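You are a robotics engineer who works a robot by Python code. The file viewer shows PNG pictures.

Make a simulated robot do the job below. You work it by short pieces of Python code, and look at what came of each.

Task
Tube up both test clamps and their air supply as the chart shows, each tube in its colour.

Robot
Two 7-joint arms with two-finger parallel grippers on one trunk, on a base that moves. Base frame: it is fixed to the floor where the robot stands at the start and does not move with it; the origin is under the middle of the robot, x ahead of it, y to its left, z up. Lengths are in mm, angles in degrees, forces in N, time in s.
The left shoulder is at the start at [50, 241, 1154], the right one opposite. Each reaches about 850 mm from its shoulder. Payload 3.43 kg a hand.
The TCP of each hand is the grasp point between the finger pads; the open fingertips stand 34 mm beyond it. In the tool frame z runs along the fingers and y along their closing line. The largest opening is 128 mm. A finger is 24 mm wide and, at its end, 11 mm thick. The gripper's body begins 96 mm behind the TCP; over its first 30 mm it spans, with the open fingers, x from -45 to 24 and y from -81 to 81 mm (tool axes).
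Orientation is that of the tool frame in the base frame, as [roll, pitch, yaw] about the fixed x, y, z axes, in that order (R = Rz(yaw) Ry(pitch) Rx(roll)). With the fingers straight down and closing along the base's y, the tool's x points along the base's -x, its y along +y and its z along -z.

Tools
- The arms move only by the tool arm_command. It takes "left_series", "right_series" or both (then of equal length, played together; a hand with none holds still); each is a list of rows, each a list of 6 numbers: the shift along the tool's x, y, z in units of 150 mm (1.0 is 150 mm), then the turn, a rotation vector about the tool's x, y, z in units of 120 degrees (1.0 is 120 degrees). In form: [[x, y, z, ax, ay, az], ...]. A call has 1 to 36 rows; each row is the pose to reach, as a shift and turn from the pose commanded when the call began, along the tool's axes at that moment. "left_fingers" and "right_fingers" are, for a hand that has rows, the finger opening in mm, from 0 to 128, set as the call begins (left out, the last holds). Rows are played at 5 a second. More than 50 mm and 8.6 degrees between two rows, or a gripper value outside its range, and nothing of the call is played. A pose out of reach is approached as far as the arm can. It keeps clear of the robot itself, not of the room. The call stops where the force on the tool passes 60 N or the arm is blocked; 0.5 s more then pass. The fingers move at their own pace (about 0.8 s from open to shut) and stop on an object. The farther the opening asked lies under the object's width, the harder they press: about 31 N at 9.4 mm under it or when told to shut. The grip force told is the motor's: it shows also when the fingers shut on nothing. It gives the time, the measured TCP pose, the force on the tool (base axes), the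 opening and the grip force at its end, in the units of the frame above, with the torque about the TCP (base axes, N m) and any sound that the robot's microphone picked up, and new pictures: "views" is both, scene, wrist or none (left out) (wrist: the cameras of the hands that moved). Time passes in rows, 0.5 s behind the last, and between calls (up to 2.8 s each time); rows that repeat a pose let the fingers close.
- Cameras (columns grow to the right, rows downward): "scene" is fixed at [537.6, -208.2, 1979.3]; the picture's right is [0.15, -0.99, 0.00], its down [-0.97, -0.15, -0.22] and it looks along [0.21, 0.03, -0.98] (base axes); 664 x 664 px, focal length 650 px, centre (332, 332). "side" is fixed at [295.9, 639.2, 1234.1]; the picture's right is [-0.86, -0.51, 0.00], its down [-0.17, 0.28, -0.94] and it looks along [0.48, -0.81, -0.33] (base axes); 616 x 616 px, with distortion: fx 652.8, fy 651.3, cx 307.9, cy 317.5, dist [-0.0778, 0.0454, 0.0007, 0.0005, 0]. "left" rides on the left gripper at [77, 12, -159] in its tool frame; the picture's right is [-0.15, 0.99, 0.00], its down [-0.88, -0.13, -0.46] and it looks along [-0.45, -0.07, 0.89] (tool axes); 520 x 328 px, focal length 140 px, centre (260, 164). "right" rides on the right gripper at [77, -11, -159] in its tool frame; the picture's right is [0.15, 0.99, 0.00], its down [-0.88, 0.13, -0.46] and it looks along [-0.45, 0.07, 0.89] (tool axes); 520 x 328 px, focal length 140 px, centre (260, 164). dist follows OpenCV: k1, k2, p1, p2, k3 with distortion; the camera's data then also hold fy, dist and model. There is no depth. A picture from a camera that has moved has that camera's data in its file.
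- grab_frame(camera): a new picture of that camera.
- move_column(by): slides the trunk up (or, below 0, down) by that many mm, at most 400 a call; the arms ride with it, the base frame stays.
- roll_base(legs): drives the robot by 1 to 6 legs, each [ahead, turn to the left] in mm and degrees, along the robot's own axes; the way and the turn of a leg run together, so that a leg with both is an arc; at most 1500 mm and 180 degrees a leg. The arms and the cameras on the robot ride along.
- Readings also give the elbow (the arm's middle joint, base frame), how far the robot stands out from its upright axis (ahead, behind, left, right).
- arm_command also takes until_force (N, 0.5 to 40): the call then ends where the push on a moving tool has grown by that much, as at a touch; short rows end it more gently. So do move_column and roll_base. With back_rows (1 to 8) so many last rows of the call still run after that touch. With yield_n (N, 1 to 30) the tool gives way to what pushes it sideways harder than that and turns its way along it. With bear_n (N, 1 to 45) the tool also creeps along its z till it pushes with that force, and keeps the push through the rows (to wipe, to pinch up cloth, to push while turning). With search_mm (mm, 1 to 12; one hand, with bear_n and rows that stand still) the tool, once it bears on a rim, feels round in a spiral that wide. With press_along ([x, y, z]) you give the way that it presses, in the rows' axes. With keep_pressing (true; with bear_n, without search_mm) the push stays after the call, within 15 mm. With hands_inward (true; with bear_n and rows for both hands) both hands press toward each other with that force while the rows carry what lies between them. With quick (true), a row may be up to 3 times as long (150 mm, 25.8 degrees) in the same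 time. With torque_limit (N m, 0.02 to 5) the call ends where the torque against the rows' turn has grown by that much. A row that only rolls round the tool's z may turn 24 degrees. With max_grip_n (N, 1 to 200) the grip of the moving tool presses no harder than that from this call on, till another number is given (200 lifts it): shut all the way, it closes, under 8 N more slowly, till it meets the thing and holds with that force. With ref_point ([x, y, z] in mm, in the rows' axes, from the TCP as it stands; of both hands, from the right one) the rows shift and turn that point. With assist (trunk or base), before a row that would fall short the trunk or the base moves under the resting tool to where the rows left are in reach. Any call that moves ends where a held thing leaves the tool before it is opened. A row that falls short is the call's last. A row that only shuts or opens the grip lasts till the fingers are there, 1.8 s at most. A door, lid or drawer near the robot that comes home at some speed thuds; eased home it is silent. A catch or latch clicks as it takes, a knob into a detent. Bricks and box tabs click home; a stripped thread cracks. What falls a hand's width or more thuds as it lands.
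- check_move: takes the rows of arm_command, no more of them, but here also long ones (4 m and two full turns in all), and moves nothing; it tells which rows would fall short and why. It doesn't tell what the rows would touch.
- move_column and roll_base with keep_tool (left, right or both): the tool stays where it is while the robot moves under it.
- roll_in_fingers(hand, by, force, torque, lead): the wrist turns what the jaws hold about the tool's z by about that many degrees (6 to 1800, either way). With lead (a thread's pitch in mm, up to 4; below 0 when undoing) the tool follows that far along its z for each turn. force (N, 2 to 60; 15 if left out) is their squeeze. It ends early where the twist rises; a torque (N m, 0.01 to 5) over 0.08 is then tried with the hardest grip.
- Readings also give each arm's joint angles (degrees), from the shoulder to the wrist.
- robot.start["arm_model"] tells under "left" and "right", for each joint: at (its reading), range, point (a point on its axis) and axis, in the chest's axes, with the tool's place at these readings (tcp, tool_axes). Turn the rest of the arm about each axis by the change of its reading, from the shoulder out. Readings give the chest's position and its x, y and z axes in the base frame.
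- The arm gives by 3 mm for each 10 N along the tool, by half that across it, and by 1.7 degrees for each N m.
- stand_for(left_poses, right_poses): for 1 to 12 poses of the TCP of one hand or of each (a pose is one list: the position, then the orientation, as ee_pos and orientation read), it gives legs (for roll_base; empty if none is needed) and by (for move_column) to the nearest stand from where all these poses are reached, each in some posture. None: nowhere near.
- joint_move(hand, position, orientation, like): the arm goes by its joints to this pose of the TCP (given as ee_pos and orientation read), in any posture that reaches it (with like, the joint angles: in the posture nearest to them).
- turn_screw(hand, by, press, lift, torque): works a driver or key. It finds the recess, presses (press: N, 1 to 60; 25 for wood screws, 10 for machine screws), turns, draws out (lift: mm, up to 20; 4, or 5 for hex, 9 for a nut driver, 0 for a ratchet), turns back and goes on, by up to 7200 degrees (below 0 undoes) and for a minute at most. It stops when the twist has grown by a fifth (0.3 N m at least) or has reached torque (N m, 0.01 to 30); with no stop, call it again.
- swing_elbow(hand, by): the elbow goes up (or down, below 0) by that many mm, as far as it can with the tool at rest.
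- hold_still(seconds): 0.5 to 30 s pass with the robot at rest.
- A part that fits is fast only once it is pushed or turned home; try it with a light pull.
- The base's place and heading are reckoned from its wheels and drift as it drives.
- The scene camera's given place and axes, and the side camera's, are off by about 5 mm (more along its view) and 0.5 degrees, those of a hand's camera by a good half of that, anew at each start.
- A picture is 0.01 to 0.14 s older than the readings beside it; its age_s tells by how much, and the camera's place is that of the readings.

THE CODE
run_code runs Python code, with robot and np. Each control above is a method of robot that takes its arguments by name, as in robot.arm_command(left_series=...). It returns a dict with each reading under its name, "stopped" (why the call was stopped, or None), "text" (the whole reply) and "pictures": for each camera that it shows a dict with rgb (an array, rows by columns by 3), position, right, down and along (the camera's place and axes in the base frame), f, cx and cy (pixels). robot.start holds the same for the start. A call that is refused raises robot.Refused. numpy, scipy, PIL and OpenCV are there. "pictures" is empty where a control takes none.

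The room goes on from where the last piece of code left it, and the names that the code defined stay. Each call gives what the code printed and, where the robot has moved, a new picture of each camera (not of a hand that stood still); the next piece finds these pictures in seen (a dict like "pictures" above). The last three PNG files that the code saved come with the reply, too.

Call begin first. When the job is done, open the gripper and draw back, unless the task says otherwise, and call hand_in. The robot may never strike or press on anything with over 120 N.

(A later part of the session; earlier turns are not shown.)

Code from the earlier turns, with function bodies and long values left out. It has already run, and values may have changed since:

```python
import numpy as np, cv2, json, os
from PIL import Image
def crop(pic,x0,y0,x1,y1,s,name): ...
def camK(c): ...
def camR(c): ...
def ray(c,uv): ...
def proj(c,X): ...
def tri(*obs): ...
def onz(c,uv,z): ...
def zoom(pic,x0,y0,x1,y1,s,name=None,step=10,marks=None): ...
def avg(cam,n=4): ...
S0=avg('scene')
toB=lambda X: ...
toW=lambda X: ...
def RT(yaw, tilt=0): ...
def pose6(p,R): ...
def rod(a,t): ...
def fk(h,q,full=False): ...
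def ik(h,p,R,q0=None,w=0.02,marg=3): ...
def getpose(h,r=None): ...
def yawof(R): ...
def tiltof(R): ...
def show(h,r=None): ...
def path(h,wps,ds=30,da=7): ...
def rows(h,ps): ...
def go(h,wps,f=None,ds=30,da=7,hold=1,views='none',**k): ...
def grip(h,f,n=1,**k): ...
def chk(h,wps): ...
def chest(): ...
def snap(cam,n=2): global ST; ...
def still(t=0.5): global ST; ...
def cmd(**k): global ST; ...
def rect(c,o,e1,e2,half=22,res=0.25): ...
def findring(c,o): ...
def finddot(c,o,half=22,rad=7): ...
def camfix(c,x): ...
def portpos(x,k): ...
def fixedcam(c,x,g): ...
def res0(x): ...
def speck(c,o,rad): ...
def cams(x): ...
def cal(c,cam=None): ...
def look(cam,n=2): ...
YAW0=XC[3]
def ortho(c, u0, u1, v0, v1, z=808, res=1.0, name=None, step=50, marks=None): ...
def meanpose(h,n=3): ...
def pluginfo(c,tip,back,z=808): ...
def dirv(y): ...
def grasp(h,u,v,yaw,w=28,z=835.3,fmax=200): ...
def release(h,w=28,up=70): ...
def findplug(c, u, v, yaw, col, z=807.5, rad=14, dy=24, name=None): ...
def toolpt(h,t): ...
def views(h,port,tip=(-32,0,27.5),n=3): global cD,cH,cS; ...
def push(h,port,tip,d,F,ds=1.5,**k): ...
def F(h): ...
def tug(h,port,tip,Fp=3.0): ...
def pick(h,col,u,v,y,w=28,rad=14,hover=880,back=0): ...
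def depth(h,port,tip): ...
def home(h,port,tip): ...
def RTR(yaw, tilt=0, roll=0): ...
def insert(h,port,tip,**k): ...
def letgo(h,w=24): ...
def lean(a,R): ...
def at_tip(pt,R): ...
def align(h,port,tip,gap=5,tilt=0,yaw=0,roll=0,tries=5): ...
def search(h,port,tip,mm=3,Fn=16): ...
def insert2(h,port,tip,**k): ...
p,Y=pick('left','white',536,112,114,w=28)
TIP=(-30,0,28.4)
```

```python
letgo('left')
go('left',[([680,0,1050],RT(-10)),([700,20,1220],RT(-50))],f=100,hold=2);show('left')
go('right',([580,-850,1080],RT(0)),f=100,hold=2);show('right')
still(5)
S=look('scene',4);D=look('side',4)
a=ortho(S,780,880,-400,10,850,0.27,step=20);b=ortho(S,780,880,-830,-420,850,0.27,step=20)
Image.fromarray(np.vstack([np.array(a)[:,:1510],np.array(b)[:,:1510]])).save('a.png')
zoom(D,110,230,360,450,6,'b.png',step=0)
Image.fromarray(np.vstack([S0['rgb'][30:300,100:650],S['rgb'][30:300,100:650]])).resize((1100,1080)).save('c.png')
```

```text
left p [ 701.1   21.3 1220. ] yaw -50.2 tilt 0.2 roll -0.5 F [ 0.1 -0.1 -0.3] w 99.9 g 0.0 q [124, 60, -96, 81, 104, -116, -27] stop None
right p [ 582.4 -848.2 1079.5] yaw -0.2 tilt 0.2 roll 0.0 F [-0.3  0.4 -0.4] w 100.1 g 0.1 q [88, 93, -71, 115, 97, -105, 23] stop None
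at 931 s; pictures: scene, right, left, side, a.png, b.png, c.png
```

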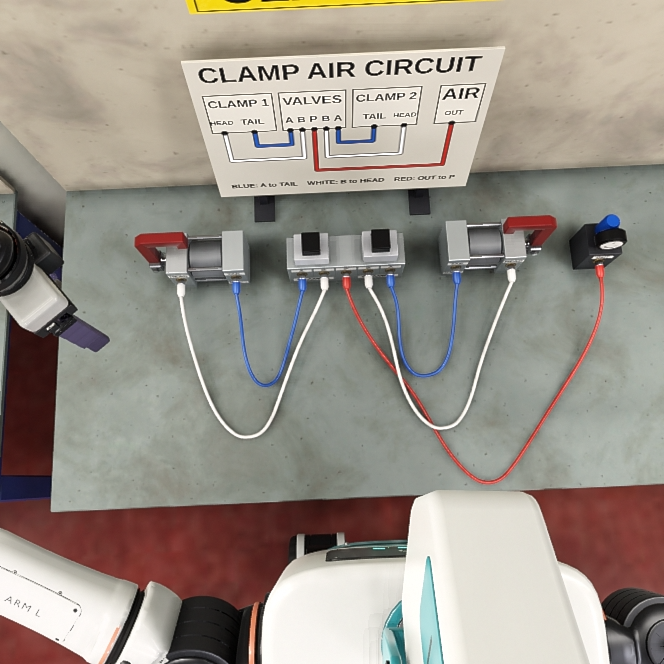

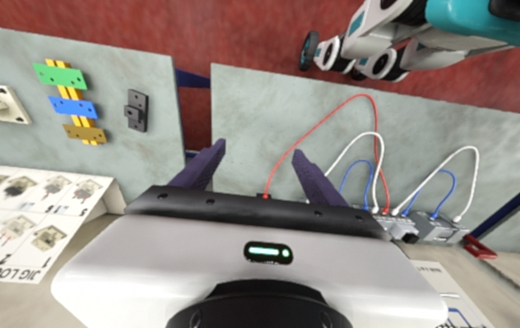

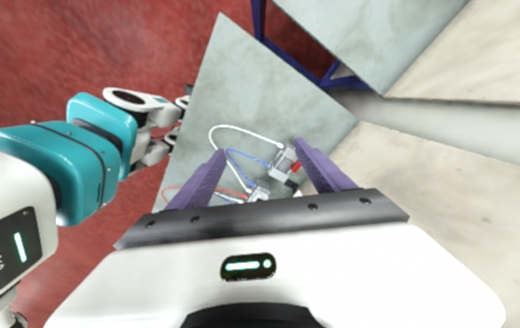

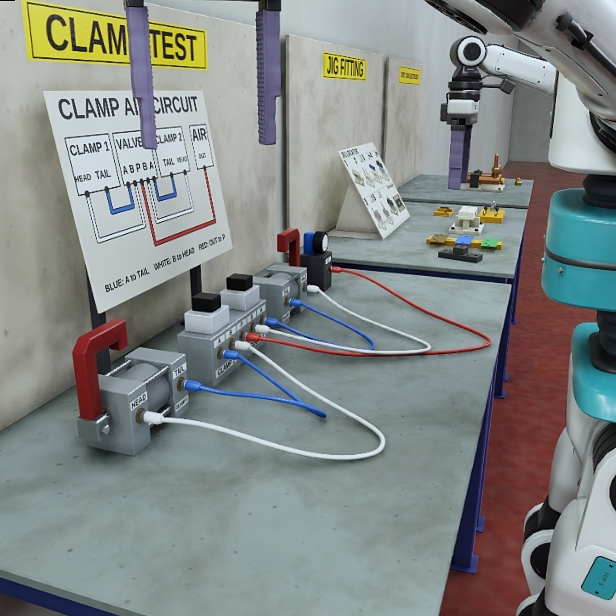

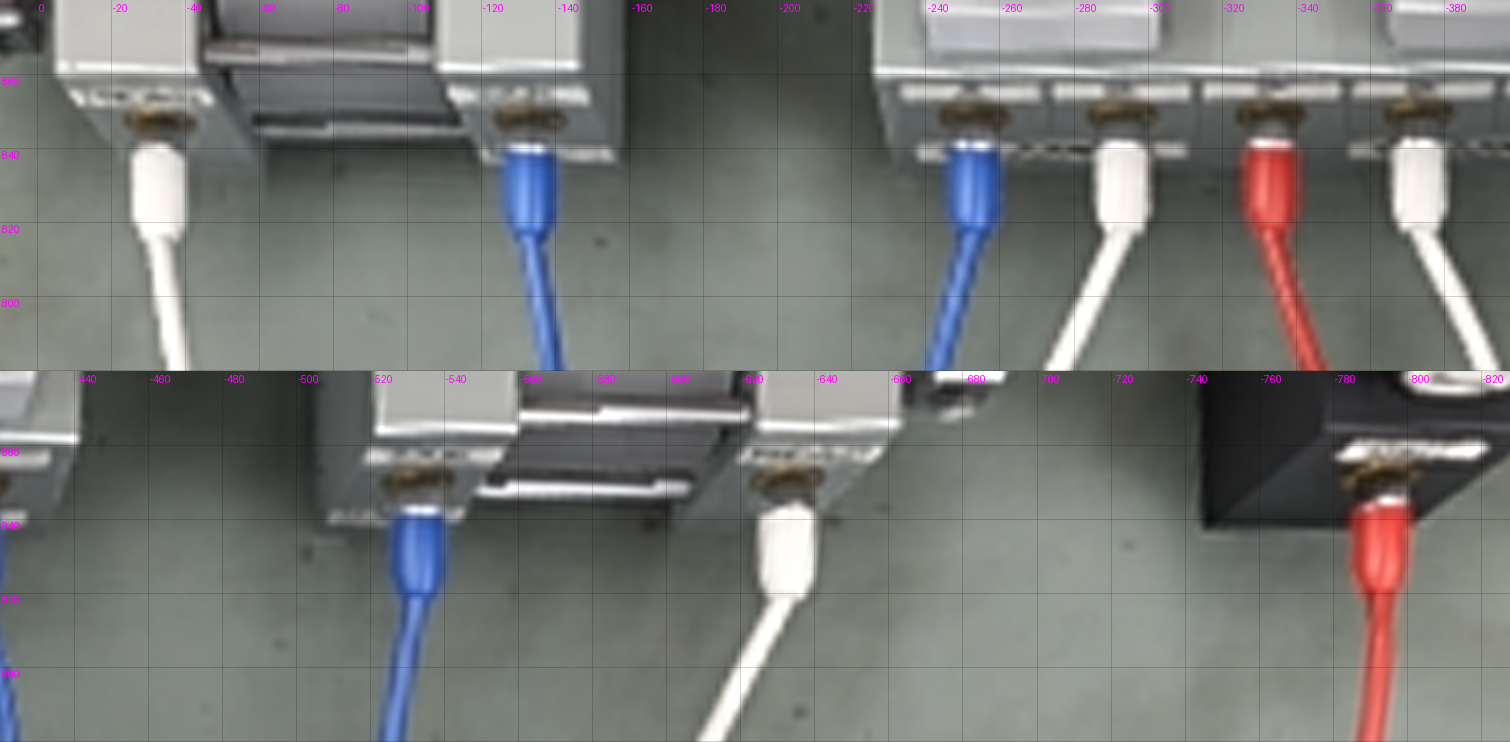

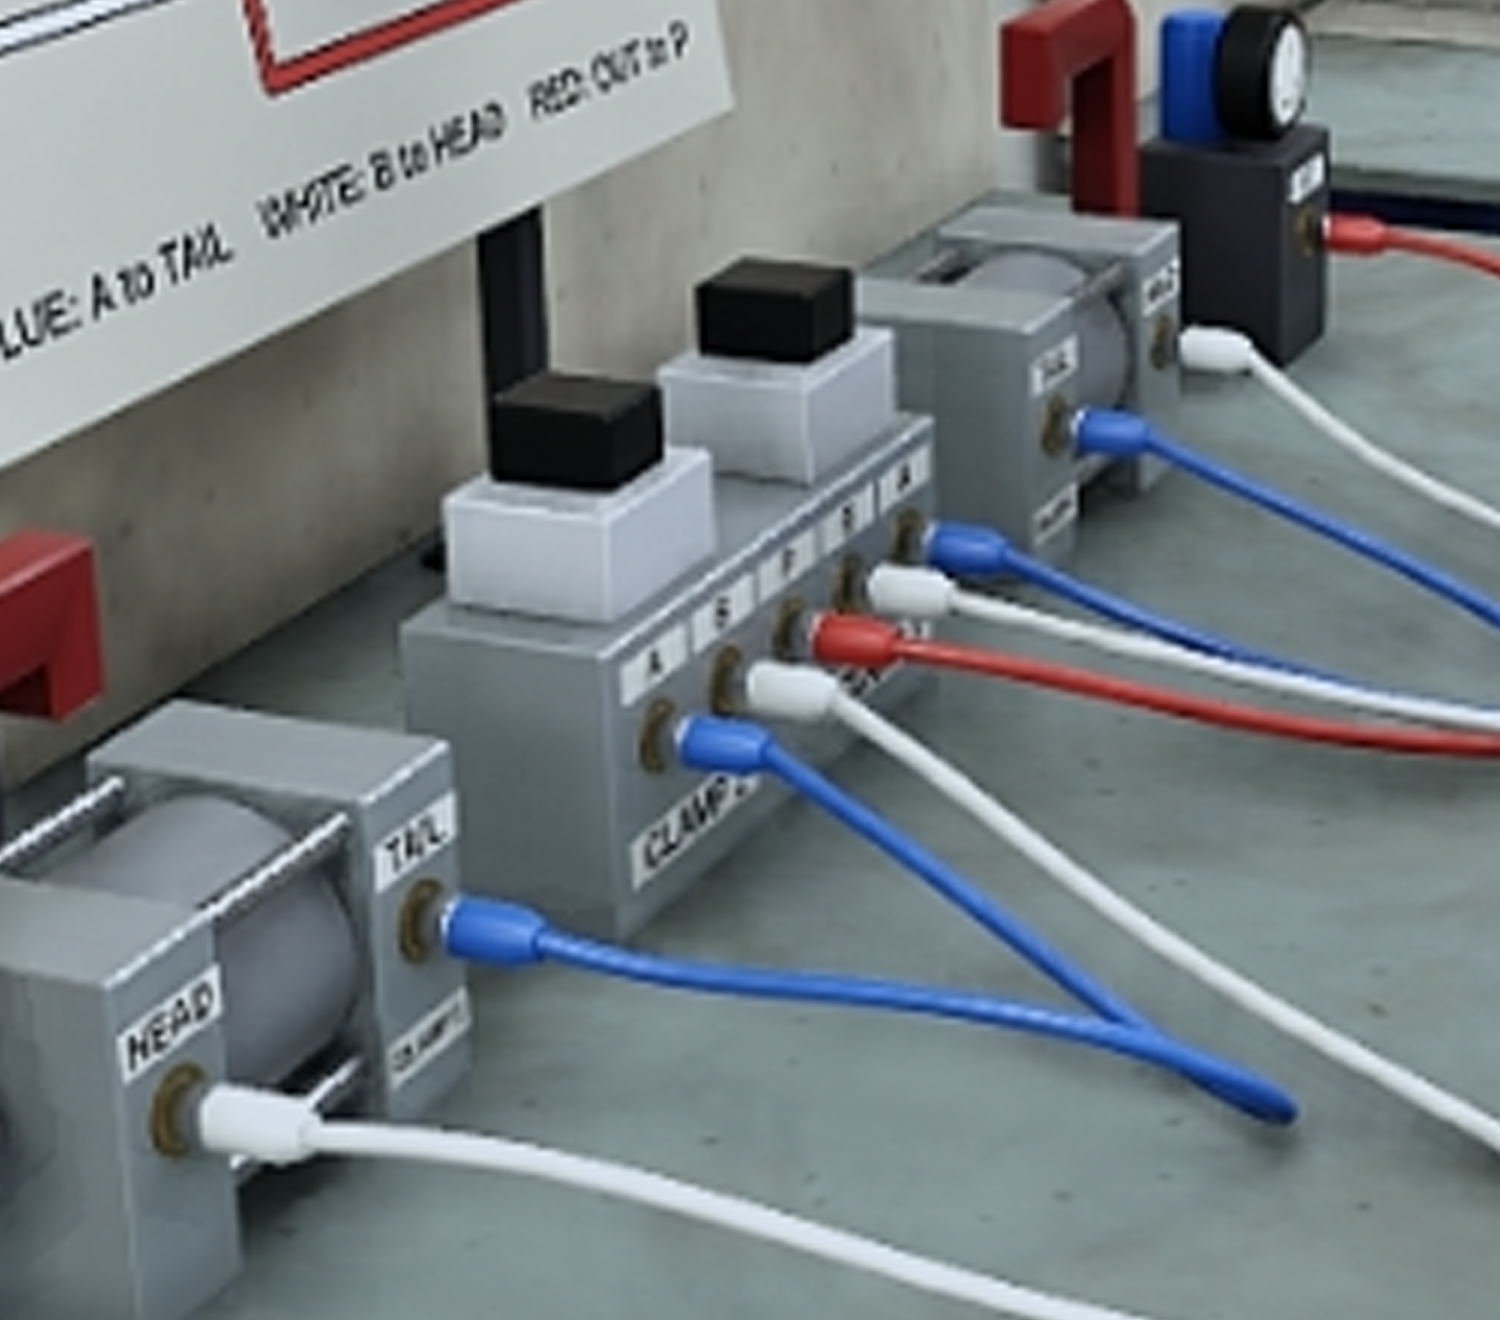

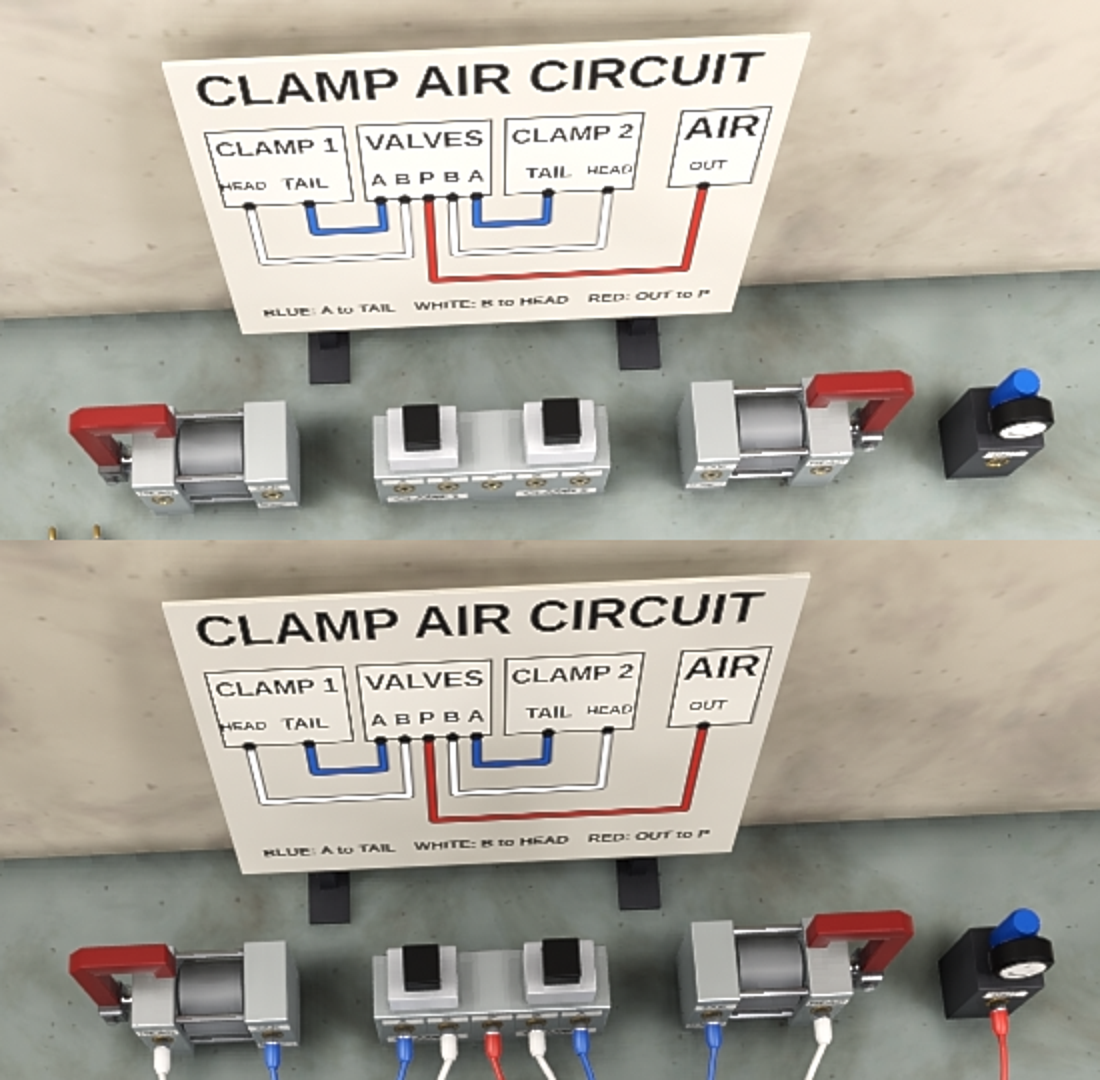

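Request:
hand_in()

```text
Handed in.
```

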